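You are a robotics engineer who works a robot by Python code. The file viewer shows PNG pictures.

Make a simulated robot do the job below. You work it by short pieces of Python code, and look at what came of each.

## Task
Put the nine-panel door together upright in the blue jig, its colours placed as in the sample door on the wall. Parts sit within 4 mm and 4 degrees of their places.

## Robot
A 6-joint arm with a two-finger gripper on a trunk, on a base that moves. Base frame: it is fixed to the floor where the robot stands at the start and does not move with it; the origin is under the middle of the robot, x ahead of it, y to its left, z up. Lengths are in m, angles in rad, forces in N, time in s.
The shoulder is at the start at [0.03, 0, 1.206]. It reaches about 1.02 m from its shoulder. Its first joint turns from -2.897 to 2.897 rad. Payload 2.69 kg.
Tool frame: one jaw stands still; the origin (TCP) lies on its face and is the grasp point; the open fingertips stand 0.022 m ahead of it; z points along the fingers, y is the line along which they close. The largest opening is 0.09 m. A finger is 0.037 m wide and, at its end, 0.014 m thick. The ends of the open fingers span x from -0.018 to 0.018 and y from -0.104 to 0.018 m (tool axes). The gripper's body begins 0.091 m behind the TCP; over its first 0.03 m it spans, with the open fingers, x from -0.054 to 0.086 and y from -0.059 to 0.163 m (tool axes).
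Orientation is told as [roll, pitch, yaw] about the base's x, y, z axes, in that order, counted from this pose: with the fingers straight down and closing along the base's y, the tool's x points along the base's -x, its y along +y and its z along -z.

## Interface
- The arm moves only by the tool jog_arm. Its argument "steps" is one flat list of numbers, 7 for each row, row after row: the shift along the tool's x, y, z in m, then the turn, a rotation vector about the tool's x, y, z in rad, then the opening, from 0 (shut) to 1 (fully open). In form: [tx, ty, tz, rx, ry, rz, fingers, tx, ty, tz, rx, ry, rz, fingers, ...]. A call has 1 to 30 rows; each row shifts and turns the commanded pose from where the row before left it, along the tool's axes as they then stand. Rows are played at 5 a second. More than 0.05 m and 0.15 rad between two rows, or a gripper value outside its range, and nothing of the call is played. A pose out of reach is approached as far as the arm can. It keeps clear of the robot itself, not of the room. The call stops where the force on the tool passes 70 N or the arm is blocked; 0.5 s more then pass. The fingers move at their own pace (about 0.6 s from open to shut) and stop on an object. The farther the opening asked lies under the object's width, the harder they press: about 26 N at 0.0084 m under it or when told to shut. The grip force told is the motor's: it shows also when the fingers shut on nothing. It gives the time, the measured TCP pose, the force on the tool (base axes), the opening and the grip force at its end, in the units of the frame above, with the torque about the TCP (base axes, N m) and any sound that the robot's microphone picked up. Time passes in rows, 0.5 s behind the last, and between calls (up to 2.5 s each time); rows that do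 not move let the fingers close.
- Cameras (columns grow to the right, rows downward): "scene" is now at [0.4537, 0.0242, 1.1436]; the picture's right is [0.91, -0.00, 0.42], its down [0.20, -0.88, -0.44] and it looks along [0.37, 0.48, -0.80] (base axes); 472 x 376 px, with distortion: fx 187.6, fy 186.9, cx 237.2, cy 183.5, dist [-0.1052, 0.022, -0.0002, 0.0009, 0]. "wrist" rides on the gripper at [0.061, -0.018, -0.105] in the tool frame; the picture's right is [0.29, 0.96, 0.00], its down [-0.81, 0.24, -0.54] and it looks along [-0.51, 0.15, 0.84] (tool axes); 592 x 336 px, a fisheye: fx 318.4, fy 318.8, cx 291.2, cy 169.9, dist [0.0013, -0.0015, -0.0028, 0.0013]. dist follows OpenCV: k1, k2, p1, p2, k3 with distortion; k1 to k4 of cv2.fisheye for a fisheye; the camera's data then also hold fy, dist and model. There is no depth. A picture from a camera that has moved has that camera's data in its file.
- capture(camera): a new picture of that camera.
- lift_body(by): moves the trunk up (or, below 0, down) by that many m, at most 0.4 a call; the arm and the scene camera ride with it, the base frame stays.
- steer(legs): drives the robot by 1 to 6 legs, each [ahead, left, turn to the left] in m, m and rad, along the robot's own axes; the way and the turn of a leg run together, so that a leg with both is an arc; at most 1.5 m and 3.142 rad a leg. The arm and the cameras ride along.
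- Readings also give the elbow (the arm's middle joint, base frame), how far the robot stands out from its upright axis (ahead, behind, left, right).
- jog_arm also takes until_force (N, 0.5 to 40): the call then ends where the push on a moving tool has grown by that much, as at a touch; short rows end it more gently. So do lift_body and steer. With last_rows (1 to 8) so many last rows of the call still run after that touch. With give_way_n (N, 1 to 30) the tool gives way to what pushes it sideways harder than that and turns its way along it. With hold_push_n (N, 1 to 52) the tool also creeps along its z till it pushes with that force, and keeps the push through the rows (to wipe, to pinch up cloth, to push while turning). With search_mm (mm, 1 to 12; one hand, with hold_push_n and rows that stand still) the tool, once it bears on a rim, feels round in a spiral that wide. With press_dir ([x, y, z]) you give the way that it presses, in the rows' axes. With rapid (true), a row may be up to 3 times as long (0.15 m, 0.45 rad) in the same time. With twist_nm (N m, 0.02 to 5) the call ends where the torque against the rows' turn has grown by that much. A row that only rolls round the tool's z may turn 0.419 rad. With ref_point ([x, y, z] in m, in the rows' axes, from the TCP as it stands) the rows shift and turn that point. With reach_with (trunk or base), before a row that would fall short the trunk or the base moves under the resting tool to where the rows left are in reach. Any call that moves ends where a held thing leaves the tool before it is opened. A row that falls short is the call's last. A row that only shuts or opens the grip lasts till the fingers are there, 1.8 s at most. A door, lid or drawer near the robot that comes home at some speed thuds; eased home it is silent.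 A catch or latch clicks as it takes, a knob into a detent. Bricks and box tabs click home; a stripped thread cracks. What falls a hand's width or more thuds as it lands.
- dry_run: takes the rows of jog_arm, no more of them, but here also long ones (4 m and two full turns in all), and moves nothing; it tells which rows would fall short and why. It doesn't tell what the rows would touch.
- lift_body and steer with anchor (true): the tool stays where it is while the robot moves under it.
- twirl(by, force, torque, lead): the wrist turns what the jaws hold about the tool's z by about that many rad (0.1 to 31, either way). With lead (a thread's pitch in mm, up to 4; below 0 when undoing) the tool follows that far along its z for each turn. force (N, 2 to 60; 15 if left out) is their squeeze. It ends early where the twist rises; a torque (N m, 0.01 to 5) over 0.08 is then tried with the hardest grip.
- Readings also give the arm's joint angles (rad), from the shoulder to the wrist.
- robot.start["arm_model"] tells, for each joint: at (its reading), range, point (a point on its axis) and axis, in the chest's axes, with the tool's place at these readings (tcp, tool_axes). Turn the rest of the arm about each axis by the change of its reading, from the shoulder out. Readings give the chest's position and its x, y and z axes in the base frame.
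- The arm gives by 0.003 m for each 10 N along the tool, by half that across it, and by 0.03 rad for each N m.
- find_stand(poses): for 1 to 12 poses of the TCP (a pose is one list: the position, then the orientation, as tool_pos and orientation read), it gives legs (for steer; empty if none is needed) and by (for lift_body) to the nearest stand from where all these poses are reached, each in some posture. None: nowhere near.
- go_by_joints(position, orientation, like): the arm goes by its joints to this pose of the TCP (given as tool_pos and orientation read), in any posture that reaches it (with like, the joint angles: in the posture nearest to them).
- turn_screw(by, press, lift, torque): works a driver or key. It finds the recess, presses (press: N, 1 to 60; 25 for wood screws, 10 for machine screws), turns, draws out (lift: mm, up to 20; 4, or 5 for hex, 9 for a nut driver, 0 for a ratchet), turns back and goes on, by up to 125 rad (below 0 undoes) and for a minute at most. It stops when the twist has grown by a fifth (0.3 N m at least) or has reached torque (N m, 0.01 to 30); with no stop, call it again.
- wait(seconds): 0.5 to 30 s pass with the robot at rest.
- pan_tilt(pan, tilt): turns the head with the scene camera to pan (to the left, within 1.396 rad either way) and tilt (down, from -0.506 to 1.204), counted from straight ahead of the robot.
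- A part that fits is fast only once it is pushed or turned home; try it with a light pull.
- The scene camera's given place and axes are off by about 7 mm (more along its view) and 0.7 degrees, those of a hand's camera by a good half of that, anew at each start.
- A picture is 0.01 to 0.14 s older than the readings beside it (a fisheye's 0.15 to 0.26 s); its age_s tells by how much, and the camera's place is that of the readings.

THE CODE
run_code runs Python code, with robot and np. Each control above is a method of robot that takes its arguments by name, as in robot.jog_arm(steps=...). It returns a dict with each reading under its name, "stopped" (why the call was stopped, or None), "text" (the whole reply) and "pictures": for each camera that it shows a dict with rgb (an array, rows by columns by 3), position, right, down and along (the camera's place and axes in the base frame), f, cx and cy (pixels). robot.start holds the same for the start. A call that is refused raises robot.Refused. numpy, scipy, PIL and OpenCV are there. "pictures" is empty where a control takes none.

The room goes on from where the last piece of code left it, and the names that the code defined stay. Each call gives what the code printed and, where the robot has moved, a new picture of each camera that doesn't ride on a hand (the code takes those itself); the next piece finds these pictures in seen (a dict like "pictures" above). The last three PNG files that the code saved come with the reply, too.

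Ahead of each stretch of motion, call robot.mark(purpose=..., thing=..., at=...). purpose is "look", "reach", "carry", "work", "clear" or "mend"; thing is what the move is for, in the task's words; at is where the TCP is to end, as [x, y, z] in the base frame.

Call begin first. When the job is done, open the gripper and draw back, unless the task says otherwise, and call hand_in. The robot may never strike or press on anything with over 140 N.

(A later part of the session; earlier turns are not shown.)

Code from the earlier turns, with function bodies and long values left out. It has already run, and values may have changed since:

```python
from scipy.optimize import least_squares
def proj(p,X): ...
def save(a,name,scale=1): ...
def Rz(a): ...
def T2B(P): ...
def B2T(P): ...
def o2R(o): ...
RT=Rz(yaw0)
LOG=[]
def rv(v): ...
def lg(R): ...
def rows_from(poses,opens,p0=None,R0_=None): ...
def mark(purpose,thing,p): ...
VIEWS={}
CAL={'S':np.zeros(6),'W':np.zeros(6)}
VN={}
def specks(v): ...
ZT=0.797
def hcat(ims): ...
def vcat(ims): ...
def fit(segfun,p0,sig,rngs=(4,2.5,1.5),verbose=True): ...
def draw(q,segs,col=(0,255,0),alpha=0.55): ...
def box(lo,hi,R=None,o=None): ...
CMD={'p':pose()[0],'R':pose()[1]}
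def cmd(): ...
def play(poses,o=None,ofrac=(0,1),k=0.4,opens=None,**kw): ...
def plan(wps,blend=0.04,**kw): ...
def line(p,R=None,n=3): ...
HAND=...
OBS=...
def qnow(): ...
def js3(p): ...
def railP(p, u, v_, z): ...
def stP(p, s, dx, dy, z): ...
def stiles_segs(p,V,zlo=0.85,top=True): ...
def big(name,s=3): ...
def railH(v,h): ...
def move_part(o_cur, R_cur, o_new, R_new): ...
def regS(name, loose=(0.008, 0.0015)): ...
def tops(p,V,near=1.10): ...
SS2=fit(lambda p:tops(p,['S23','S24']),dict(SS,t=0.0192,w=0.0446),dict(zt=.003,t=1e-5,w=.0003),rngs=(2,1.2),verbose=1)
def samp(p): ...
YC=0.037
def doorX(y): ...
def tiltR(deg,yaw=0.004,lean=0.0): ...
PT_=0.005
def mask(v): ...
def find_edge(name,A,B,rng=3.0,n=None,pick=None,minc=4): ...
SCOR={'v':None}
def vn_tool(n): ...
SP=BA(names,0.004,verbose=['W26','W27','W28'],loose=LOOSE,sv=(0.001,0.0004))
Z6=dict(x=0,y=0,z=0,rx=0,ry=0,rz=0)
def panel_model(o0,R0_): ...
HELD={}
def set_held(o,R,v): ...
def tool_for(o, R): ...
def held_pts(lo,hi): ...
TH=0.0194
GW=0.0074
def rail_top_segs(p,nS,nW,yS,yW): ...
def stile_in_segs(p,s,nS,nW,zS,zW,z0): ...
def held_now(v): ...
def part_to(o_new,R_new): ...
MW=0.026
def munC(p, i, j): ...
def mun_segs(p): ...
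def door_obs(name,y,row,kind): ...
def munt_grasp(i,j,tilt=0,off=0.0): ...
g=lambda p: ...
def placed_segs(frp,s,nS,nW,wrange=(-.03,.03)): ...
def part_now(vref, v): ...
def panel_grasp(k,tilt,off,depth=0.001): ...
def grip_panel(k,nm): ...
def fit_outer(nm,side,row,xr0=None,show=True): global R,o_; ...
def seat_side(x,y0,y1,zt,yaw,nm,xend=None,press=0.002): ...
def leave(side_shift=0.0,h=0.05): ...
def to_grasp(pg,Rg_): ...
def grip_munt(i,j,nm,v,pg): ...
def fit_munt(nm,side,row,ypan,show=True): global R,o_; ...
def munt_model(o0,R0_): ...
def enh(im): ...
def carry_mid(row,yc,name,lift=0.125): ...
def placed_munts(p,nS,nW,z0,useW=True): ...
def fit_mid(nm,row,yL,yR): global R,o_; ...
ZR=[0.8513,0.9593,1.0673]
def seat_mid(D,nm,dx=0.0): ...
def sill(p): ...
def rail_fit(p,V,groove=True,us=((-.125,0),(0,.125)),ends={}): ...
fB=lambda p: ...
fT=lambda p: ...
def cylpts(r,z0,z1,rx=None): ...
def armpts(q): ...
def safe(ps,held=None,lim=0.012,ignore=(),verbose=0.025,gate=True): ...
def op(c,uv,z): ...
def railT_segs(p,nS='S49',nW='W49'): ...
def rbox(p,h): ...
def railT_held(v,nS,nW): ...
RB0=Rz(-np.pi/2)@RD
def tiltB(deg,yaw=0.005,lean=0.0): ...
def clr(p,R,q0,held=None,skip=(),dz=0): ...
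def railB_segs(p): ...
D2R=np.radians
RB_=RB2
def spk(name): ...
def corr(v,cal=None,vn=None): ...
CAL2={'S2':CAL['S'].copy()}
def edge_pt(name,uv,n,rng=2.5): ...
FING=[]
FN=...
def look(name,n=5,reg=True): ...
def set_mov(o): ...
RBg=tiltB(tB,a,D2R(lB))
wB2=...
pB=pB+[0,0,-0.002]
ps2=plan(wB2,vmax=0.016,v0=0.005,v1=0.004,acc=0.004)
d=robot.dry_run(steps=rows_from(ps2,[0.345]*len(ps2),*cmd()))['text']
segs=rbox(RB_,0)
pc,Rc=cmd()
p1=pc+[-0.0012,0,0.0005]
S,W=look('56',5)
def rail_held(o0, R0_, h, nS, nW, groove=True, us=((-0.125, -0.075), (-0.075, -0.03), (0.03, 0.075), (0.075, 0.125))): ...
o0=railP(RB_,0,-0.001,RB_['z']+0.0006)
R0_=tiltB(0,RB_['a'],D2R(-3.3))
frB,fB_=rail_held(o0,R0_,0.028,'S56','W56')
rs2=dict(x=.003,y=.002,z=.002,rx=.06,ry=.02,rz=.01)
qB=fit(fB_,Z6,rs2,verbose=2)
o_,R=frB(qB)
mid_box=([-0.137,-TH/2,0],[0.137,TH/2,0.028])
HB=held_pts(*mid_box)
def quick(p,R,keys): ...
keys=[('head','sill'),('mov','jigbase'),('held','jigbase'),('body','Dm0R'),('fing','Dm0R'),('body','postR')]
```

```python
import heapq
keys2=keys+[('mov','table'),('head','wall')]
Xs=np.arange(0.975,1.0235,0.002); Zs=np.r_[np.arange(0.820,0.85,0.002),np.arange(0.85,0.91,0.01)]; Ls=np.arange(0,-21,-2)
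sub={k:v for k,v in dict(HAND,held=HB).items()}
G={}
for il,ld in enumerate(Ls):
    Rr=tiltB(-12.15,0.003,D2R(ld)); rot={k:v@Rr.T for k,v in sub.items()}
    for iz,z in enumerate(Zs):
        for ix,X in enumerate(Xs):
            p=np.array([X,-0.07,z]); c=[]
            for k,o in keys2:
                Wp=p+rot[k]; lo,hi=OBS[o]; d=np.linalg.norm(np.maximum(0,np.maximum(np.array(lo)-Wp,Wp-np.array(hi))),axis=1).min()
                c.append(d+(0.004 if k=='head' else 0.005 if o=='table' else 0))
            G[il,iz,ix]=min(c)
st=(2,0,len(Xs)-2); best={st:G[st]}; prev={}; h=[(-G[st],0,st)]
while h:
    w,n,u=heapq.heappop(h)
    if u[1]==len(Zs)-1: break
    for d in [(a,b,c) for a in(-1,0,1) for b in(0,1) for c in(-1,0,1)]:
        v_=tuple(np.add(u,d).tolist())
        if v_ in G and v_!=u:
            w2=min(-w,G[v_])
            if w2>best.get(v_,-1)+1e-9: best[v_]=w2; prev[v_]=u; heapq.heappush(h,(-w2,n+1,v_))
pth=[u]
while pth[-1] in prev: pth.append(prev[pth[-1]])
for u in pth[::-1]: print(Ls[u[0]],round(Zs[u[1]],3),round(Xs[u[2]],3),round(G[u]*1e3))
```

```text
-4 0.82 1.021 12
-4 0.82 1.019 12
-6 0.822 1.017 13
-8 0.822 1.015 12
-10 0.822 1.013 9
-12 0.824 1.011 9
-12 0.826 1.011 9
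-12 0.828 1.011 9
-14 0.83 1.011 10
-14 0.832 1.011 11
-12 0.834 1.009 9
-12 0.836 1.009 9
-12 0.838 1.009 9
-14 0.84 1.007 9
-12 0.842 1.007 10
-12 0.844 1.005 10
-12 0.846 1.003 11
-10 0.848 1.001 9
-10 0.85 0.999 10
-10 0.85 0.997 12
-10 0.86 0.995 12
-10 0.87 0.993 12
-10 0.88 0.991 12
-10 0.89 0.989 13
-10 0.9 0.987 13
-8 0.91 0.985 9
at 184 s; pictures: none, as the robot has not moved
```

```python
tB_=lambda ld:tiltB(-12.15,0.002,D2R(ld))
RthB=Rz(0.005)@RB0
hp,hR=tool_for(np.array([0.8893,0.0372,1.1925+0.015+0.028]),RthB)
wa=[(np.array([1.018,-0.090,0.8245]),tB_(-7),0.004),(np.array([1.011,-0.070,0.830]),tB_(-13),0.006),(np.array([1.003,-0.052,0.846]),tB_(-13),0.008),(np.array([0.989,-0.025,0.888]),tB_(-12.5))]
psa=plan(wa,vmax=0.014,wmax=0.035,v0=0.004,v1=0.014,acc=0.002)
sv=dict(CMD); CMD['p'],CMD['R']=psa[-1]
wb=[(np.array([0.964,0.005,0.97]),tB_(-10),0.03),(np.array([0.965,0.015,1.12]),tB_(-5),0.05),(hp+[0.062,-0.005,0.028],hR,0.035),(hp+[0.004,0,0.022],hR,0.015),(hp,hR)]
psb=plan(wb,v0=0.016,acc=0.008,v1=0.005,vmax=0.042)
CMD.update(sv); ps=psa+psb
safe(ps,HB,gate=False,verbose=0.03)
print([round(float((p+HB@Rr.T)[:,2].min()-ZT)*1e3,1) for p,Rr in ps[:8]])
print(robot.dry_run(steps=rows_from(ps[:30],[0]*len(ps[:30]),*cmd()))['text'])
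```

```text
rows 26 ik 0.0000 q [ 0.03  0.58  1.15 -0.22  1.37  1.58] clear: head/sill 0@4, held/table 1@0, fing/table 6@0, mov/jigbase 8@7, mov/table 8@0, held/stileR 14@25, held/stileL 14@25, head/wall 16@0, fing/Dm0R 16@13, arm/stileR 17@0, held/jigbase 17@7, body/Dm0R 19@10, fing/Dwhite 22@13, fing/Dgreen 23@13, body/Dm0L 23@11, body/Dgreen 25@10, body/Dwhite 26@10
[2.0, 3.4, 4.8, 5.8, 6.9, 8.0, 14.5, 23.3]
every row is in reach
at 184 s; pictures: scene
```

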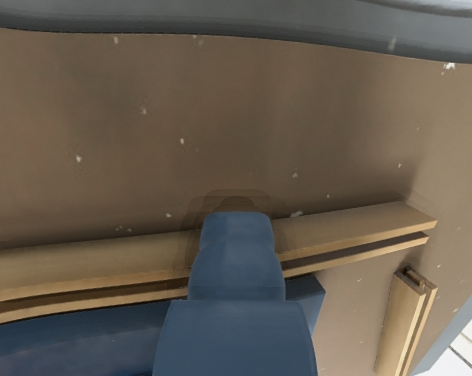

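```python
rows=[]
for r in [robot.start]+LOG:
    p,R_=np.array(r['tool_pos']),o2R(r['orientation']); x,y,h=r['robot x, y, heading']; Rr=Rz(h)
    pl=Rr.T@(p-[x,y,0]); Rl=Rr.T@R_; so=r['stands out']
    for val,d,pp in ((so[0],Rl[0],pl[0]),(so[2],Rl[1],pl[1]),(so[3],-Rl[1],-pl[1])):
        if val>0.272 and d[1]>0.25: rows.append((r['time'],r['head pan, tilt'],d.round(3),round(val-pp,4),round(val-pp-d@[0,0.0901,-0.1629],4)))
for t in rows: print(*t)
```

```text
15.6 [-0.002, 0.497] [ 0.002  1.    -0.008] 0.1159 0.0245
17.6 [-0.002, 0.497] [-0.004  1.     0.007] 0.1137 0.0248
19.5 [-0.002, 0.497] [-0.012  1.    -0.003] 0.1152 0.0246
20.9 [-0.002, 0.497] [-0.013  1.    -0.004] 0.1168 0.0261
42.2 [0.901, 0.398] [-0.011  1.    -0.   ] 0.1164 0.0263
43.3 [0.901, 0.398] [-0.011  1.     0.002] 0.1154 0.0256
44.9 [0.901, 0.398] [0.    1.    0.002] 0.1158 0.026
52.3 [0.901, 0.398] [ 0.003  1.    -0.007] 0.1166 0.0253
54.5 [-0.901, 0.398] [ 0.003  1.    -0.006] 0.1166 0.0254
61.5 [-0.901, 0.398] [ 0.004  1.    -0.005] 0.1168 0.0258
63.2 [-0.901, 0.398] [ 0.004  1.    -0.006] 0.1186 0.0275
63.9 [-0.901, 0.398] [0.001 1.    0.   ] 0.1175 0.0275
64.7 [-0.901, 0.398] [-0.008  1.    -0.003] 0.1192 0.0287
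66.2 [-0.901, 0.398] [-0.286  0.94  -0.187] 0.1518 0.0366
174.9 [0.0, 0.45] [-0.905  0.426 -0.005] 0.0793 0.04
179.1 [0.0, 0.45] [-0.003  0.989  0.145] 0.0902 0.0247
183.2 [0.0, 0.45] [-0.004  0.997  0.072] 0.1017 0.0235
184.3 [0.0, 0.45] [-0.003  0.998  0.069] 0.1022 0.0235
at 184 s; pictures: none, as the robot has not moved
```

```python
HEAD_box=HAND['head']
prof=[(0.0901+0.028*np.cos(t),-0.163+0.028*np.sin(t)) for t in np.radians(np.arange(-90,10,10))]
prof+=[(y,-0.191) for y in np.arange(0.04,0.09,0.006)]+[(0.1178+(0.102-0.1178)*t,-0.159+(-0.055+0.159)*t) for t in np.linspace(0,1,22)]+[(y,-0.055) for y in np.arange(0.04,0.102,0.006)]
prof=np.array(prof); side=np.array([(y,z) for y in np.arange(0.04,0.10,0.008) for z in np.arange(-0.185,-0.055,0.008)])
HAND['head']=np.vstack([np.c_[np.full(len(prof),x),prof] for x in np.linspace(-0.044,0.044,12)]+[np.c_[np.full(len(side),x),side] for x in (-0.044,0.044)])
safe(ps,HB,gate=False,verbose=0.03);
```

```text
rows 26 ik 0.0000 q [ 0.03  0.58  1.15 -0.22  1.37  1.58] clear: held/table 1@0, fing/table 6@0, mov/jigbase 8@7, mov/table 8@0, held/stileR 14@25, held/stileL 14@25, head/sill 15@8, fing/Dm0R 16@13, arm/stileR 17@0, held/jigbase 17@7, body/Dm0R 19@10, fing/Dwhite 22@13, fing/Dgreen 23@13, body/Dm0L 23@11, head/wall 23@0, body/Dgreen 25@10, body/Dwhite 26@10
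at 184 s; pictures: none, as the robot has not moved
```

```python
wa[1]=(np.array([1.012,-0.070,0.833]),tB_(-13),0.006); wa[2]=(np.array([1.003,-0.052,0.849]),tB_(-13),0.008)
psa=plan(wa,vmax=0.014,wmax=0.035,v0=0.004,v1=0.014,acc=0.002); ps=psa+psb
safe(ps,HB,lim=0.009,ignore=['held/table','fing/table','mov/table'],verbose=0.02)
mark('carry','mid rail',tool_for(np.array([doorX(YC),YC,ZR[1]]),RthB)[0])
r=play(ps)
S,W=look('57',6)
regS('S57',(0.004,0.001))
frB,fB_=rail_held(*held_now(S),0.028,'S57','W57')
qB=fit(fB_,Z6,rs2,verbose=2)
o_,R=frB(qB); print(o_,np.degrees(lg(R@RB0.T)))
stb=[]
for s in (1,-1):
    c0=stP(SS2,s,0,0,1.1925); stb+=box([c0[0]-TH/2,min(c0[1],c0[1]+s*.045),1.0],[c0[0]+TH/2,max(c0[1],c0[1]+s*.045),1.1925])
save(draw(big('S57',3),fB_(qB)+stb),'a.png'); save(draw(big('W57',2),fB_(qB)+stb),'b.png')
```

```text
rows 26 ik 0.0000 q [ 0.03  0.58  1.15 -0.22  1.37  1.58] clear: held/table 1@0, fing/table 6@0, mov/table 8@0, mov/jigbase 9@7, head/sill 14@8, held/stileR 14@25, held/stileL 14@25, fing/Dm0R 16@13, arm/stileR 17@0, held/jigbase 18@7, body/Dm0R 20@10
t 190.7 P [0.8963 0.0428 1.2356] rpy° [  2.46 -12.26 -89.52] F [ 0.5 -0.1 -1.5] M [ 0.02  0.01 -0.01] open 0.0191 g 25.7 q [ 0.03  0.56  1.17 -0.22  1.36  1.57] err° [-0.11 -0.25  0.39]  
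   dP mm [-1.6  0.2 -1.2]
fused [0.8968 0.0424 1.2354] vs cmd [-0.5 -0.3 -0.9] [-0.07 -0.2   0.17]
reg S57 29 [ 4.5  5.3 -3. ] [-2.2  1.  -0.4]
x=0.0021(0.4)  y=-0.0000(0.0)  z=-0.0017(0.0)  rx=0.0007(3.6)  ry=-0.0000(0.7)  rz=-0.0021(0.5)
0S57:-0.4/5 | 1S57:-0.6/6 | 2S57:0.0/6 | 3S57:0.5/5 | 4S57:-0.4/6 | 5S57:-0.7/7 | 6S57:0.1/7 | 7S57:0.5/6 | 8S57:-0.4/8 | 9S57:-0.6/10 | 10S57:0.2/10 | 11S57:0.5/7 | 12S57:-0.3/9 | 13S57:-0.6/6 | 14S57:0.2/6 | 15S57:0.6/7 | 16S57:0.2/3 | 18W57:-0.1/7 | 19W57:-0.4/7 | 20W57:0.3/7 | 21W57:0.5/7 | 22W57:-0.6/5 | 23W57:-0.2/7 | 24W57:0.5/7 | 25W57:1.0/6 | 26W57:1.0/1 | 27W57:1.0/1
[0.8881 0.0391 1.2358] [-0.1141 -0.2584  0.7309]
at 191 s; pictures: scene, a.png, b.png
```

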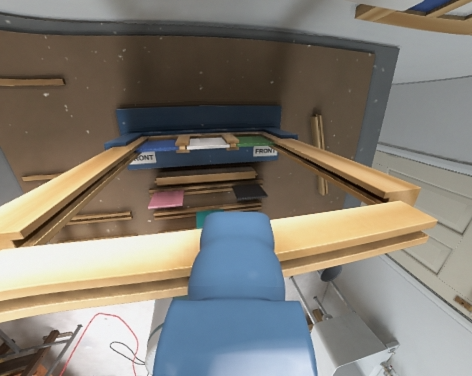

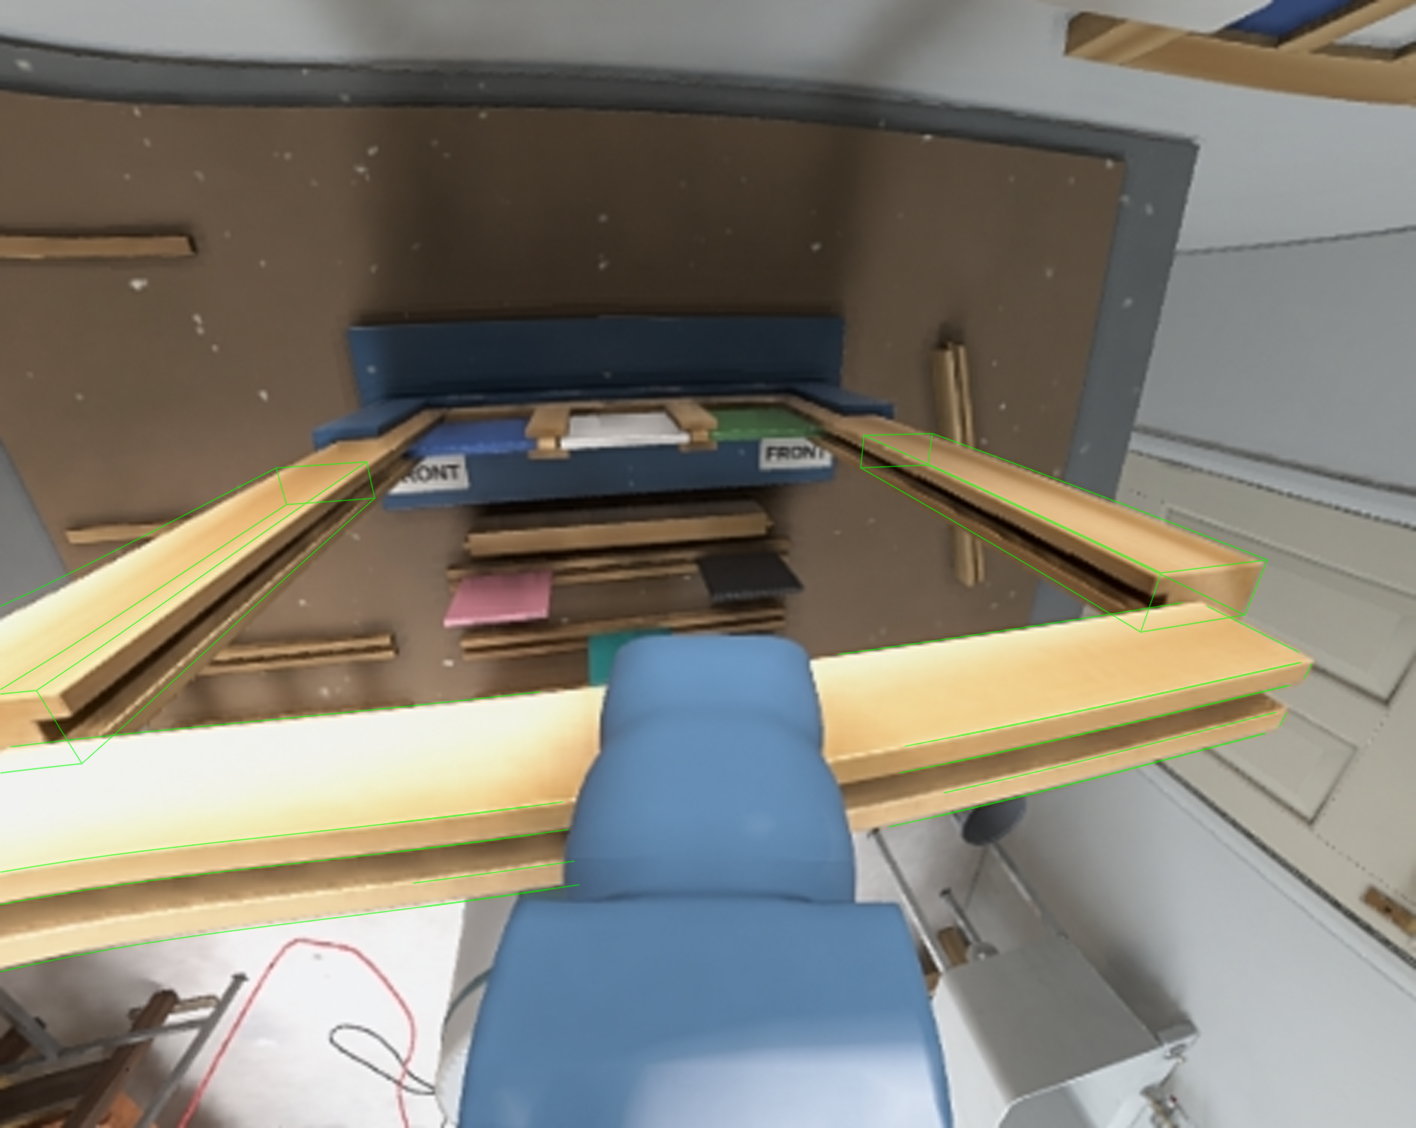

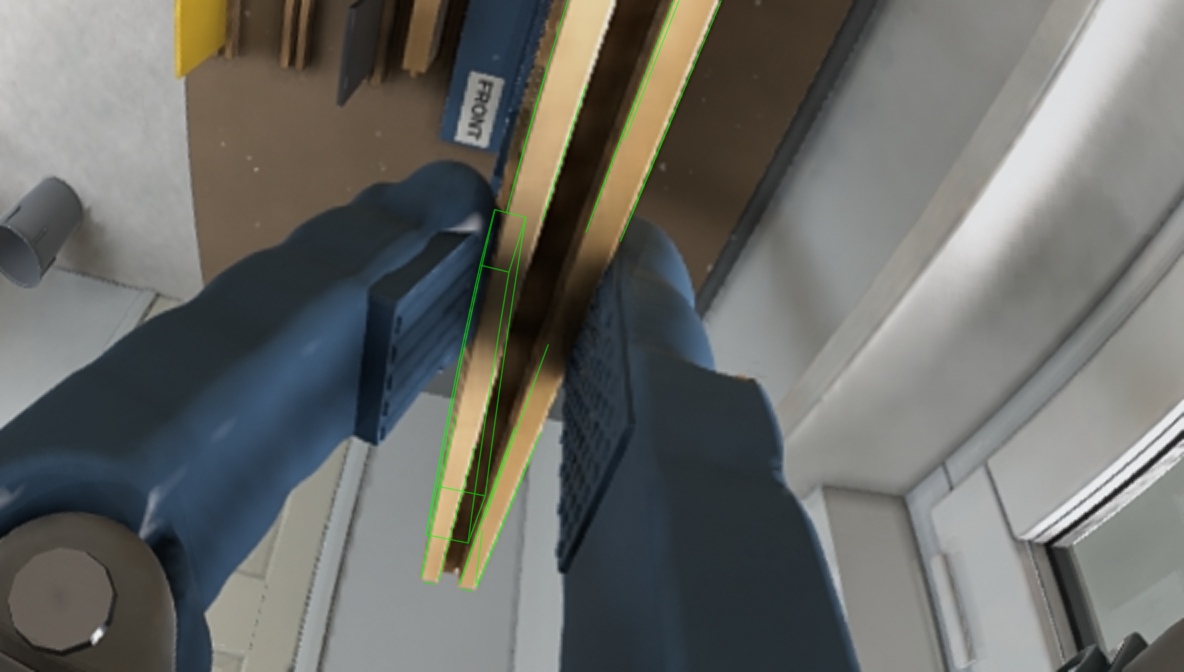

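```python
def match(name,c,tol):
    v=VIEWS[name]
    if 'sp' not in v: v['sp']=specks(v)
    D=np.array([s[:2] for s in v['sp'] if s[3]!='j']).reshape(-1,2); P=T2B(np.c_[SP,np.full(len(SP),ZT)])
    if len(D)==0: return P[:0],D
    uv=proj(c,P); d=np.linalg.norm(uv[:,None]-D[None],axis=2); i=np.nonzero(d.min(1)<tol)[0]; return P[i],D[d.argmin(1)[i]]
def scor(v): return np.r_[RT@v['tR']@SCOR['v'][:3],RT@v['tR']@SCOR['v'][3:]]
def vcorr(v,cal,e):   # e: pose error of the hand, about the TCP
    vn=np.r_[e[:3],e[3:]+np.cross(e[:3],v['position']-T2B(v['tp']))]
    return vn+(scor(v) if v['cam']=='S' else 0)
def recal(ids,x0,fing):
    E={k:np.zeros(6) for k in ids}; x=x0.copy()
    for tol in (3,1.5,1.2):
        dat=[]
        for k in ids:
            for cam in 'SW':
                v=VIEWS[cam+k]; cal=x if cam=='S' else CAL['W']; c=corr(v,cal,vcorr(v,cal,E[k])); P,D=match(cam+k,c,tol)
                if len(P): dat.append((k,cam,P,D))
        fd=[]
        for k in fing:
            v=VIEWS['S'+k]; FP=np.array([v['tp']+v['tR']@f[0] for f in FING]); c=corr(v,x,scor(v))
            fd.append((v,FP,np.array([edge_pt('S'+k,u,n,1.5)[0] for u,n in zip(proj(c,T2B(FP)),FN)])))
        def res(y):
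            e=[]; Ee={k:y[6+6*i:12+6*i] for i,k in enumerate(ids)}
            for k,cam,P,D in dat:
                v=VIEWS[cam+k]; cal=y[:6] if cam=='S' else CAL['W']; e.append((proj(corr(v,cal,vcorr(v,cal,Ee[k])),P)-D).ravel()/0.35)
            for v,FP,FU in fd: e.append(((proj(corr(v,y[:6],scor(v)),T2B(FP))-FU)*FN).sum(1)/0.4/np.sqrt(len(fd)))
            e=np.concatenate(e); return np.r_[np.sign(e)*np.sqrt(4*np.log1p(e**2/4)),(y[:6]-CAL['S'])/np.r_[[.02]*3,[.005]*3],y[6:]/np.tile(np.r_[[.002]*3,[.001]*3],len(ids))]
        s=least_squares(res,np.r_[x,np.concatenate([E[k] for k in ids])],x_scale=1e-3); x=s.x[:6]; E={k:s.x[6+6*i:12+6*i] for i,k in enumerate(ids)}
    print([(c+k,len(P)) for k,c,P,D in dat]); print((x-CAL['S'])*1e3,np.sqrt(np.diag(np.linalg.inv(s.jac.T@s.jac)))[:6]*1e3)
    for k in ids: print(k,(B2T(E[k][:3])*1e3).round(1),(B2T(E[k][3:])*1e3).round(1))
    for v,FP,FU in fd: print(((proj(corr(v,x,scor(v)),T2B(FP))-FU)*FN).sum(1).round(1))
    return x,E
x,E=recal(['54','55','56','57'],CAL['S']+[0,0,0,.0016,-.004,-.002],['54','55','57'])
```

```text
[('S54', 6), ('W54', 3), ('S55', 1), ('W55', 1), ('S56', 1), ('W56', 1), ('S57', 30), ('W57', 6)]
[ 0.8921  0.0036  0.2436  1.6066 -3.7256 -1.8164] [0.7317 0.5865 1.0247 0.0611 0.0855 0.0879]
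54 [-0.8 -2.3 -0.3] [-1.   0.4  0.1]
55 [ 0.2 -0.6 -1.9] [-1.3  1.2 -0.4]
56 [ 0.5 -0.9 -1.5] [-1.   0.8 -0.8]
57 [ 2.   1.  -1.8] [-1.6  0.  -0.1]
[-0.9 -0.7 -1.  -0.1 -0.3 -0.1 -0.2  0.1  0.   0.5  0.1 -0.4 -0.  -0.5 -0.3 -0.6 -0.3]
[-0.9 -0.4 -1.   0.1 -0.   0.2  0.7  0.6  0.3  0.5  0.5  0.2  0.3 -0.1  0.2  0.2  0. ]
[-0.2  1.  -1.1 -0.   0.3 -0.   0.2  0.3  0.6  0.1  0.4  0.2  0.3 -0.1  0.3 -0.2  0.1]
at 191 s; pictures: none, as the robot has not moved
```

```python
CAL2['S2']=CAL['S']+[0.0003,0,0,0.00162,-0.00383,-0.00185]
def apply_pose(k,e):
    # fold a measured pose error of the hand into both views
    for cam in 'SW':
        v=VIEWS[cam+k]; VN[cam+k]=vcorr(v,None,e)
    tp=VIEWS['S'+k]['tp']+B2T(e[3:]); tR=rv(B2T(e[:3]))@VIEWS['S'+k]['tR']
    return dict(tp=tp,tR=tR)
def reg2(k,sig=(0.002,0.001)):
    e=np.zeros(6)
    for tol in (3,1.5,1.2):
        dat=[]
        for cam in 'SW':
            v=VIEWS[cam+k]; P,D=match(cam+k,corr(v,None,vcorr(v,None,e)),tol)
            if len(P): dat.append((v,P,D))
        if not dat: break
        def res(e):
            r=np.concatenate([(proj(corr(v,None,vcorr(v,None,e)),P)-D).ravel()/0.3 for v,P,D in dat])
            return np.r_[np.sign(r)*np.sqrt(4*np.log1p(r**2/4)),e/np.r_[[sig[0]]*3,[sig[1]]*3]]
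        e=least_squares(res,e,x_scale=1e-3).x
    print('reg',k,[len(d[1]) for d in dat],(B2T(e[:3])*1e3).round(1),(B2T(e[3:])*1e3).round(1))
    return apply_pose(k,e)
def tops2(p,V,sg,near=1.10):   # sg=+1: seen from the back, -1: from the front
    o=[]; zt=p['zt']; t=sg*TH/2
    for s in (1,-1):
        P=lambda *a:stP(p,s,*a)
        for a,b in ((0.95,1.03),(1.03,near),(near,1.16),(1.16,zt-.003)):
            o+=[(P(t,0,a),P(t,0,b),V),(P(t,p['w'],a),P(t,p['w'],b),V)]
        o+=[(P(t,.003,zt),P(t,p['w']-.003,zt),V),(P(t-sg*.002,p['w'],zt),P(-t+sg*.004,p['w'],zt),V),(P(t-sg*.001,0,zt),P(sg*(GW/2+.001),0,zt),V)]
    return o
h57=reg2('57')
frB,fB_=rail_held(*held_now(h57),0.028,'S57','W57')
qB=fit(fB_,Z6,rs2,verbose=2)
o_,R=frB(qB); print(o_,np.degrees(lg(R@RB0.T)))
p0={k:SS2[k] for k in ('x0L','y0L','x1L','y1L','x0R','y0R','x1R','y1R','zt','w')}; p0['w']=0.045; p0['y1L']=0.168; p0['zt']=1.1925
ssg=dict(x0L=.001,y0L=.001,x0R=.001,y0R=.001,x1L=.003,x1R=.003,y1L=.004,y1R=.004,zt=.0007,w=.0005)
S3=fit(lambda p:tops2(p,['S57'],1),p0,ssg,rngs=(5,3,1.5),verbose=2)
q=draw(big('S57',5),fB_(qB)+tops2(S3,[],1))['rgb']
save(hcat([q[900:1500,0:700],q[750:1350,1600:2300]]),'a.png')
```

```text
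reg 57 [30, 6] [ 1.9  0.6 -2. ] [-1.6 -0.  -0. ]
x=-0.0006(0.4)  y=0.0002(0.0)  z=-0.0005(0.0)  rx=-0.0131(3.3)  ry=-0.0005(0.7)  rz=-0.0020(0.5)
0S57:-0.2/5 | 1S57:-0.4/5 | 2S57:0.0/5 | 3S57:0.2/5 | 4S57:-0.2/6 | 5S57:-0.4/7 | 6S57:0.1/6 | 7S57:0.1/6 | 8S57:-0.2/8 | 9S57:-0.3/10 | 10S57:0.3/10 | 11S57:0.1/6 | 12S57:-0.2/9 | 13S57:-0.3/7 | 14S57:0.3/7 | 15S57:0.3/9 | 16S57:0.3/3 | 18W57:-0.0/6 | 19W57:-0.4/6 | 20W57:0.1/6 | 21W57:0.2/6 | 22W57:-0.3/3 | 23W57:-0.2/6 | 24W57:0.3/6 | 25W57:0.4/6 | 26W57:1.0/1 | 27W57:0.8/1
[0.8867 0.0364 1.2345] [-0.028  -1.0141  0.6114]
x0L=0.8877(0.6)  y0L=0.1684(0.9)  x1L=0.8873(0.4)  y1L=0.1684(0.7)  x0R=0.8897(0.6)  y0R=-0.0930(0.9)  x1R=0.8888(0.4)  y1R=-0.0953(1.0)  zt=1.1926(0.6)  w=0.0452(0.3)
0S57:0.2/2 | 1S57:-0.0/2 | 2S57:0.2/3 | 3S57:-0.1/4 | 4S57:0.1/4 | 5S57:-0.2/5 | 6S57:0.0/3 | 8S57:-0.2/1 | 10S57:-0.3/1 | 11S57:0.0/2 | 12S57:-0.1/2 | 13S57:0.2/2 | 14S57:-0.3/3 | 15S57:0.0/3 | 16S57:-0.2/4 | 17S57:0.1/2 | 18S57:-0.2/2 | 19S57:0.4/3 | 20S57:0.2/1 | 21S57:0.2/1
at 191 s; pictures: a.png
```

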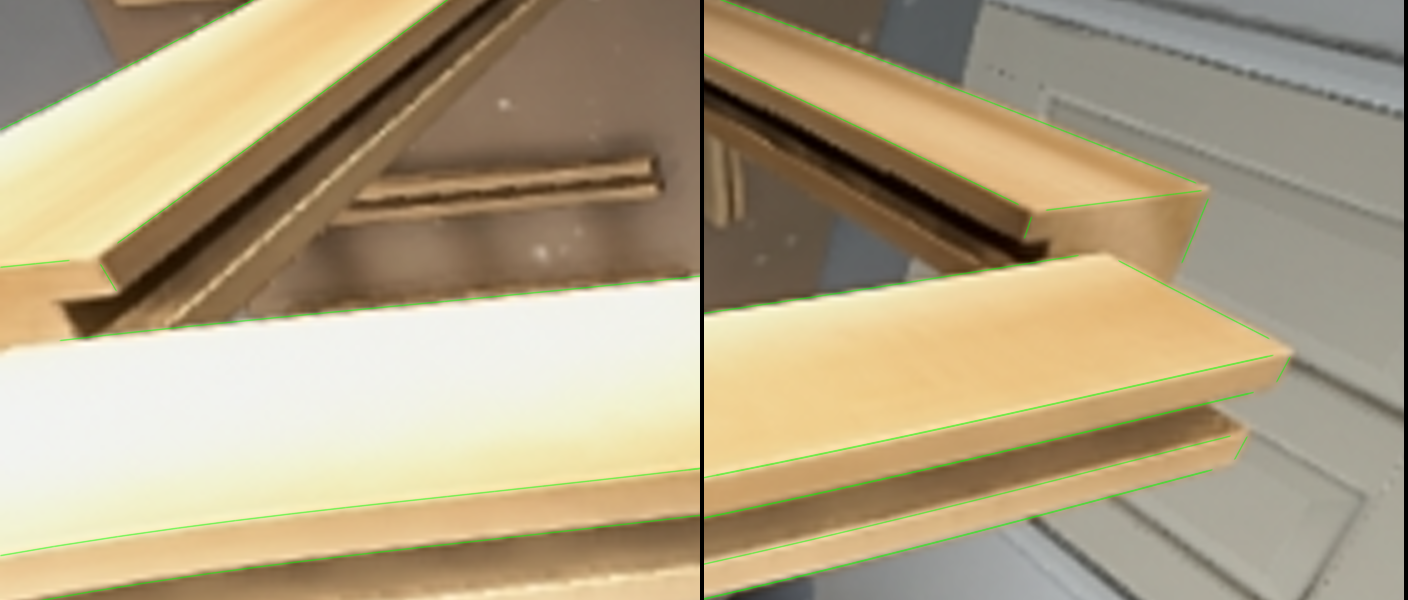

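```python
def stile_target(Sx):
    yc=(Sx['y1L']+Sx['y1R'])/2; xc=(Sx['x1L']+Sx['x1R'])/2; yaw=(Sx['x1R']-Sx['x1L'])/(Sx['y1L']-Sx['y1R']); return xc,yc,yaw
def thread_fit(k,h,sg,Sp,RR,groove=True,regsig=(0.002,0.001)):
    global o_,R
    hh=reg2(k,regsig)
    fr_,f_=rail_held(*held_now(hh),h,'S'+k,'W'+k,groove=groove)
    q=fit(f_,Z6,rs2,verbose=1)
    o_,R=fr_(q); set_held(o_,R,hh)
    Sx=fit(lambda p:tops2(p,['S'+k],sg),Sp,ssg,rngs=(4,2.5,1.5),verbose=1)
    eL,eR=sorted([o_+R@[s*.13,0,h] for s in (1,-1)],key=lambda p:-p[1])
    print('rail',o_,'rot°',np.degrees(lg(R@RR.T)).round(2))
    print('left end  dX %.1f  gapY %.1f  dz %.1f'%((eL[0]-Sx['x1L'])*1e3,(Sx['y1L']-eL[1])*1e3,(eL[2]-Sx['zt'])*1e3))
    print('right end dX %.1f  gapY %.1f  dz %.1f'%((eR[0]-Sx['x1R'])*1e3,(eR[1]-Sx['y1R'])*1e3,(eR[2]-Sx['zt'])*1e3))
    im=draw(big('S'+k,5),f_(q)+tops2(Sx,[],sg),alpha=0.35); ims=[]
    for s in (-sg*-1,sg*-1):
        u=proj(im,T2B(stP(Sx,s,0,0,Sx['zt'])))[0].astype(int); x0=int(np.clip(u[0]-350,0,im['rgb'].shape[1]-700)); y0=int(np.clip(u[1]-300,0,im['rgb'].shape[0]-600)); ims.append(im['rgb'][y0:y0+600,x0:x0+700])
    save(hcat(ims),'a.png')
    return Sx
set_held(o_,R,h57)
xc,yc,yaw=stile_target(S3)
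p1,R1=part_to([xc,yc,S3['zt']+0.005+0.028],Rz(yaw)@RB0)
r=play(line(p1,R1,n=3))
S,W=look('58',6)
S4=thread_fit('58',0.028,1,S3,RB0)
```

```text
t 191.6 P [0.8977 0.0424 1.2256] rpy° [  1.2  -12.15 -89.69] F [ 0.6 -0.  -1.1] M [0.   0.   0.02] open 0.0191 g 25.4 q [ 0.03  0.59  1.16 -0.22  1.37  1.58] err° [0.02 0.07 0.06]  
   dP mm [-0.9 -0.5 -1.7]
fused [0.8979 0.0424 1.2256] vs cmd [-0.4 -0.2 -1. ] [-0.06  0.07  0.1 ]
reg 58 [29, 3] [ 2.3 -0.4 -1. ] [-1.1 -0.5  0.2]
x=0.0001(0.4)  y=-0.0000(0.0)  z=0.0001(0.0)  rx=-0.0017(3.3)  ry=-0.0000(0.6)  rz=-0.0000(0.5)
x0L=0.8876(0.6)  y0L=0.1688(0.9)  x1L=0.8872(0.5)  y1L=0.1676(0.8)  x0R=0.8903(0.5)  y0R=-0.0929(0.9)  x1R=0.8891(0.5)  y1R=-0.0954(1.0)  zt=1.1927(0.6)  w=0.0452(0.3)
rail [0.8883 0.036  1.225 ] rot° [0.04 0.14 0.36]
left end  dX 0.3  gapY 1.6  dz 4.5
right end dX 0.0  gapY 1.4  dz 4.3
at 192 s; pictures: scene, a.png
```

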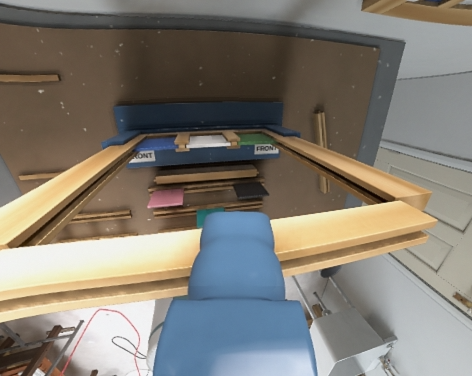

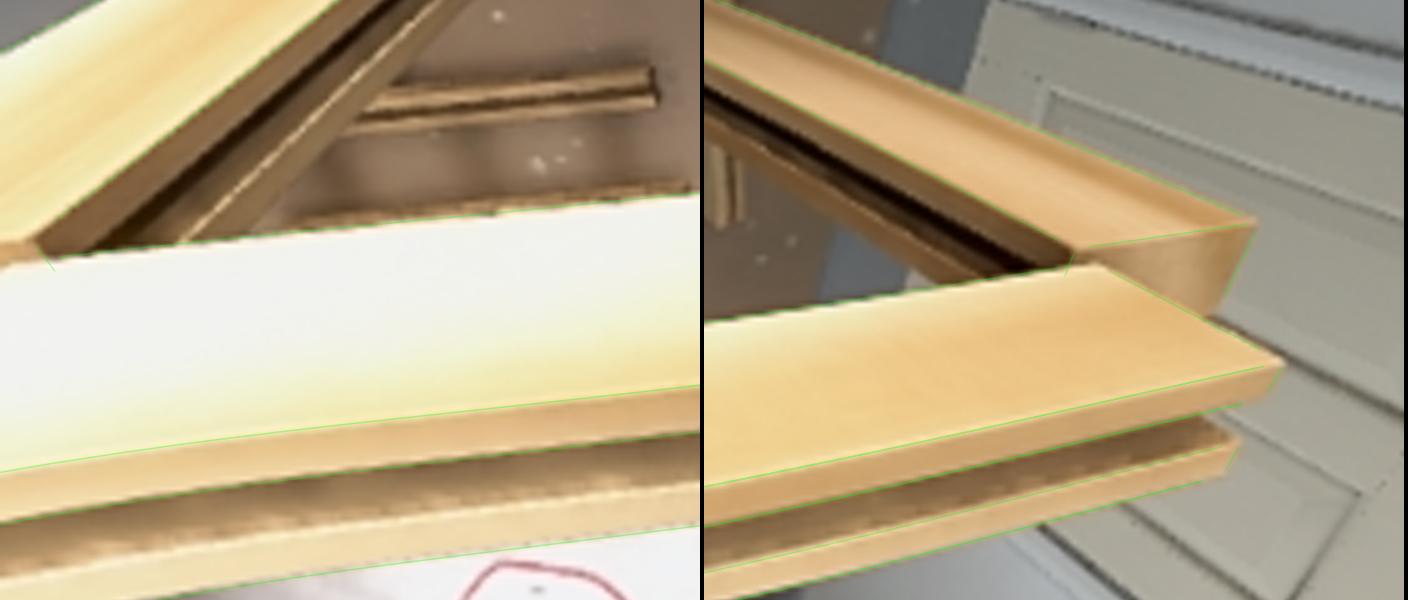

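```python
pc,Rc=cmd()
r=play(line(pc+[-0.0001,0,-0.022],Rc,n=5),until_force=2.5)
S,W=look('59',4)
save(hcat([big('S59',2)['rgb'],big('W59',2)['rgb'][:,150:1100]]),'a.png')
```

```text
t 193.1 P [0.8985 0.0421 1.2042] rpy° [  1.2  -12.15 -89.69] F [0.6 1.2 0. ] M [ 0.01 -0.01  0.  ] open 0.0189 g 25.2 q [ 0.03  0.59  1.21 -0.22  1.32  1.59] err° [0.01 0.04 0.04]  
   dP mm [ 0.3 -0.6 -0.4]
fused [0.8979 0.0422 1.2041] vs cmd [-0.4 -0.2 -0.4] [-0.05 -0.    0.05]
at 193 s; pictures: scene, a.png
```

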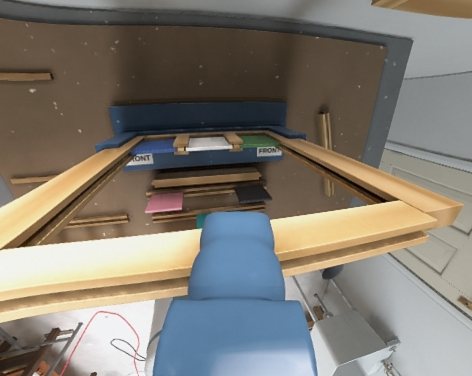

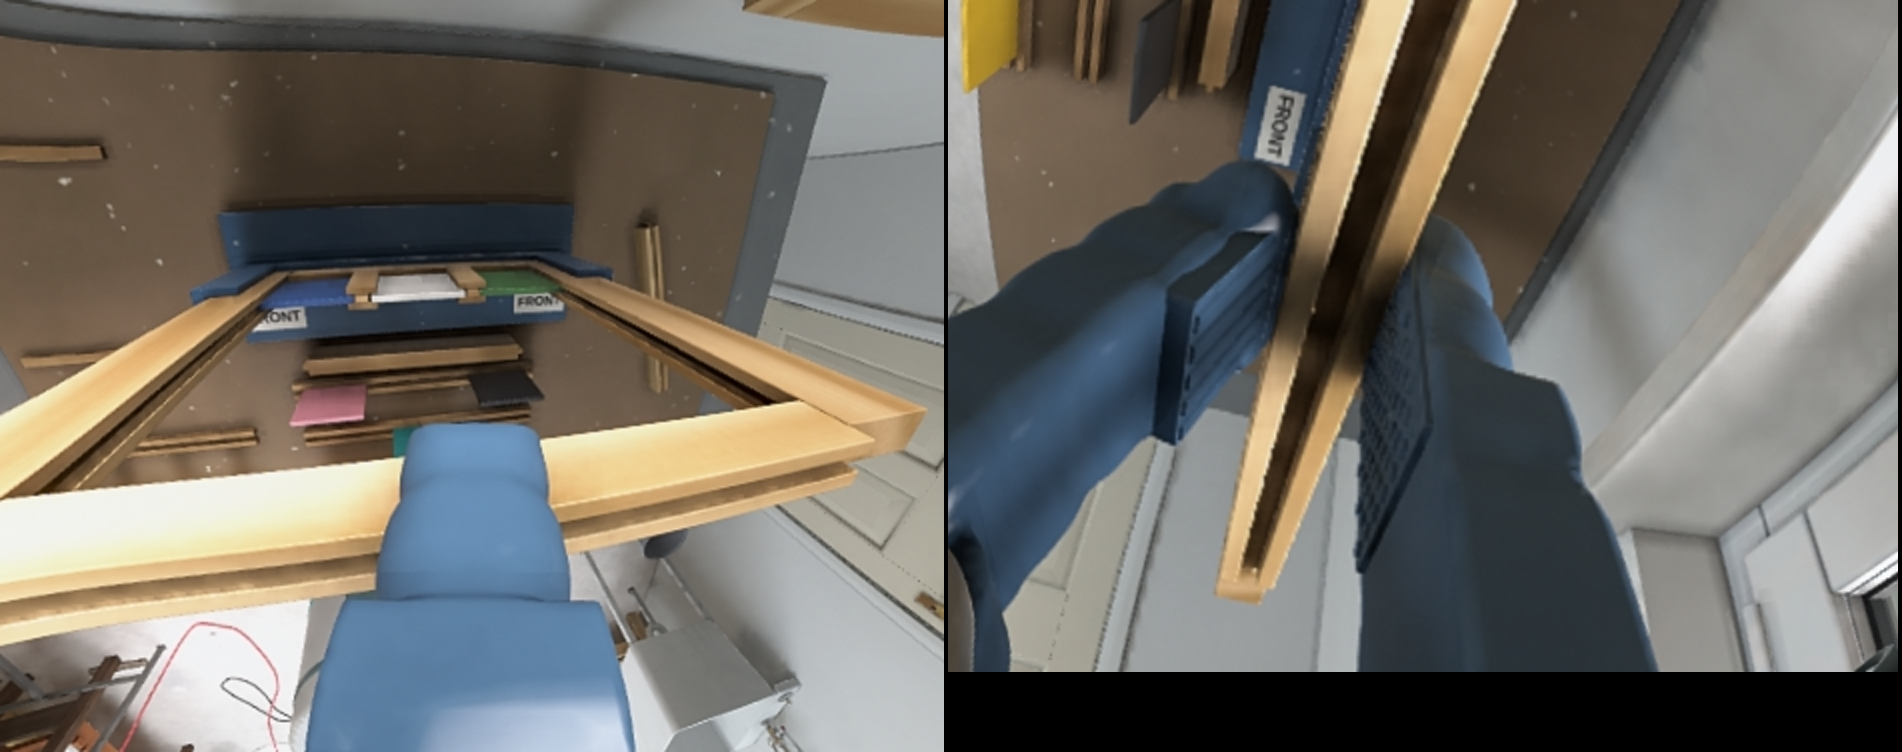

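```python
o_,R=part_now(VIEWS['S58'],VIEWS['S59']); print(o_)
p1,R1=part_to([0.8887,0.0370,0.9385+0.014+0.028],Rz(0.0065)@RB0)
ps=plan([(p1,R1)],vmax=0.017,v0=0.008,v1=0.006,acc=0.006)
safe(ps,lim=0.009,verbose=0.03)
r=play(ps)
S,W=look('60',6)
h60=reg2('60')
frB,fB_=rail_held(*held_now(h60),0.028,'S60','W60')
qB=fit(fB_,Z6,rs2,verbose=1)
o_,R=frB(qB); print(o_,np.degrees(lg(R@RB0.T)))
save(draw(big('S60',3),fB_(qB))['rgb'][250:1000],'a.png')
```

```text
[0.8883 0.0358 1.2035]
rows 15 ik 0.0000 q [ 0.03  0.81  1.44 -0.28  0.87  1.72] clear: body/stileL 12@14, wrist/stileL 15@14, fing/Dwhite 19@14, mov/Dwhite 22@14, fing/Dm0L 24@14, mov/Dm0L 27@14, arm/stileL 28@14
t 196.4 P [0.8985 0.0445 0.9816] rpy° [  1.43 -12.15 -89.81] F [-1.   0.2 -0.1] M [-0.03  0.01 -0.09] open 0.0189 g 25.2 q [ 0.02  0.8   1.46 -0.28  0.86  1.72] err° [ 0.06 -0.12 -0.08]  
   dP mm [-0.2  0.9  0.2]
fused [0.8987 0.0439 0.9807] vs cmd [ 0.1 -0.1 -0.8] [-0.03 -0.14 -0.03]
reg 60 [10, 3] [ 1.6  1.2 -0.3] [-0.6 -0.2  0.3]
x=-0.0035(0.5)  y=-0.0000(0.0)  z=0.0002(0.0)  rx=0.0205(3.3)  ry=0.0014(0.7)  rz=0.0004(0.5)
[0.8897 0.0344 0.98  ] [0.0696 1.0878 0.2693]
at 196 s; pictures: scene, a.png
```

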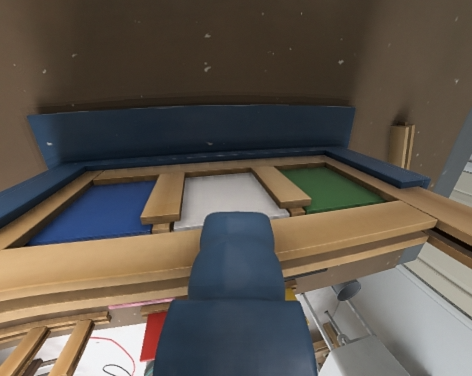

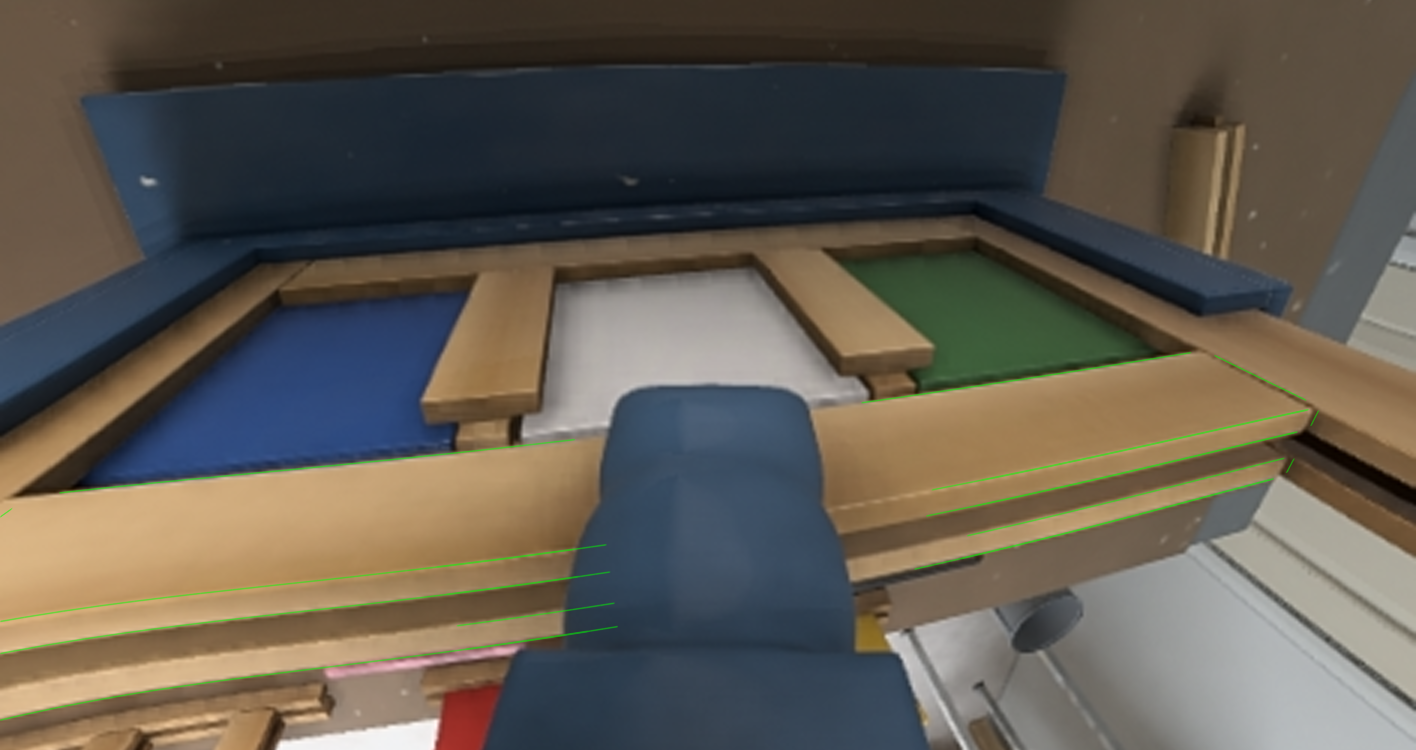

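```python
def row_segs(p,nS,sg):
    z=p['z']; o=[]; V=[nS]
    for k,(ya,yb) in (('L',(0.100,0.160)),('C',(0.004,0.070)),('R',(-0.087,-0.026))):
        A=np.array([p['a'+k]+sg*PT_/2,ya,z]); B=np.array([p['b'+k]+sg*PT_/2,yb,z])
        o+=[(A,A+(B-A)*.33,V),(A+(B-A)*.33,A+(B-A)*.67,V),(A+(B-A)*.67,B,V)]
    for k in 'LR':
        x,y=p['mx'+k],p['my'+k]; t=sg*TH/2; zs=z-0.007
        o.append(([x+t,y-.011,zs],[x+t,y+.011,zs],V))
        for s in (1,-1): o.append(([x+t,y+s*MW/2,zs-.002],[x+t,y+s*MW/2,zs-.03],V))
        o.append(([x+sg*p['tt']/2,y-.004,z],[x+sg*p['tt']/2,y+.004,z],V))
    return o
def row_fit(k,sg,row,h,RR,groove=True):
    global o_,R
    hh=reg2(k)
    fr_,f_=rail_held(*held_now(hh),h,'S'+k,'W'+k,groove=groove)
    q=fit(f_,Z6,dict(rs2,x=1e-5,rx=0.03),rngs=(2.5,1.5),verbose=1); o_,R=fr_(q)
    p0=dict(z=ZR[row]+0.087,tt=0.0055,aL=doorX(.1),bL=doorX(.16),aC=doorX(0),bC=doorX(.07),aR=doorX(-.087),bR=doorX(-.026),mxL=doorX(.086),myL=.0862,mxR=doorX(-.012),myR=-.0123)
    sg_={k_:.002 for k_ in p0}; sg_.update(z=1e-5,tt=.0005)
    D=fit(lambda p:row_segs(p,'S'+k,sg),p0,sg_,rngs=(2.5,1.5),verbose=2)
    A,B=o_+R@[-.1,0,h],o_+R@[.1,0,h]; gx=lambda y:A[0]+(B[0]-A[0])*(y-A[1])/(B[1]-A[1])
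    print('rail',o_,'rot°',np.degrees(lg(R@RR.T)).round(2),'gap',round((o_[2]-h-D['z'])*1e3,1))
    print('part minus groove centre (mm): '+'  '.join('%s %.1f'%(n,(D[n]-gx(y))*1e3) for n,y in (('bL',.16),('aL',.1),('mxL',.086),('bC',.07),('aC',.004),('mxR',-.012),('bR',-.026),('aR',-.087))))
    im=draw(big('S'+k,6),f_(q)+row_segs(D,'S'+k,sg),alpha=0.35); u=proj(im,T2B([doorX(YC),YC,D['z']]))[0].astype(int)
    c=im['rgb'][max(u[1]-300,0):u[1]+250]; save(vcat([c[:,0:1450],c[:,1380:2830]]),'a.png')
    return D
D=row_fit('60',1,0,0.028,RB0)
```

```text
reg 60 [10, 3] [ 1.6  1.2 -0.3] [-0.6 -0.2  0.3]
x=-0.0000(0.0)  y=-0.0000(0.0)  z=0.0002(0.0)  rx=0.0181(3.2)  ry=0.0014(0.6)  rz=0.0003(0.5)
z=0.9383(0.0)  tt=0.0060(0.4)  aL=0.8889(0.2)  bL=0.8882(0.3)  aC=0.8887(2.0)  bC=0.8886(0.3)  aR=0.8870(0.4)  bR=0.8867(0.3)  mxL=0.8880(0.1)  myL=0.0860(0.2)  mxR=0.8887(0.2)  myR=-0.0129(0.3)
0S60:0.0/3 | 1S60:0.0/3 | 2S60:-0.1/1 | 5S60:0.0/1 | 6S60:-0.0/1 | 7S60:-0.0/2 | 8S60:-0.0/2 | 9S60:-0.1/3 | 10S60:0.1/2 | 11S60:-0.1/1 | 12S60:0.4/1 | 13S60:-0.0/2 | 14S60:0.1/1 | 15S60:-0.0/2 | 16S60:0.0/1
rail [0.8897 0.0378 0.98  ] rot° [0.07 0.95 0.27] gap 13.7
part minus groove centre (mm): bL -0.5  aL -0.0  mxL -1.0  bC -0.4  aC -0.6  mxR -0.8  bR -2.8  aR -2.7
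at 196 s; pictures: a.png
```

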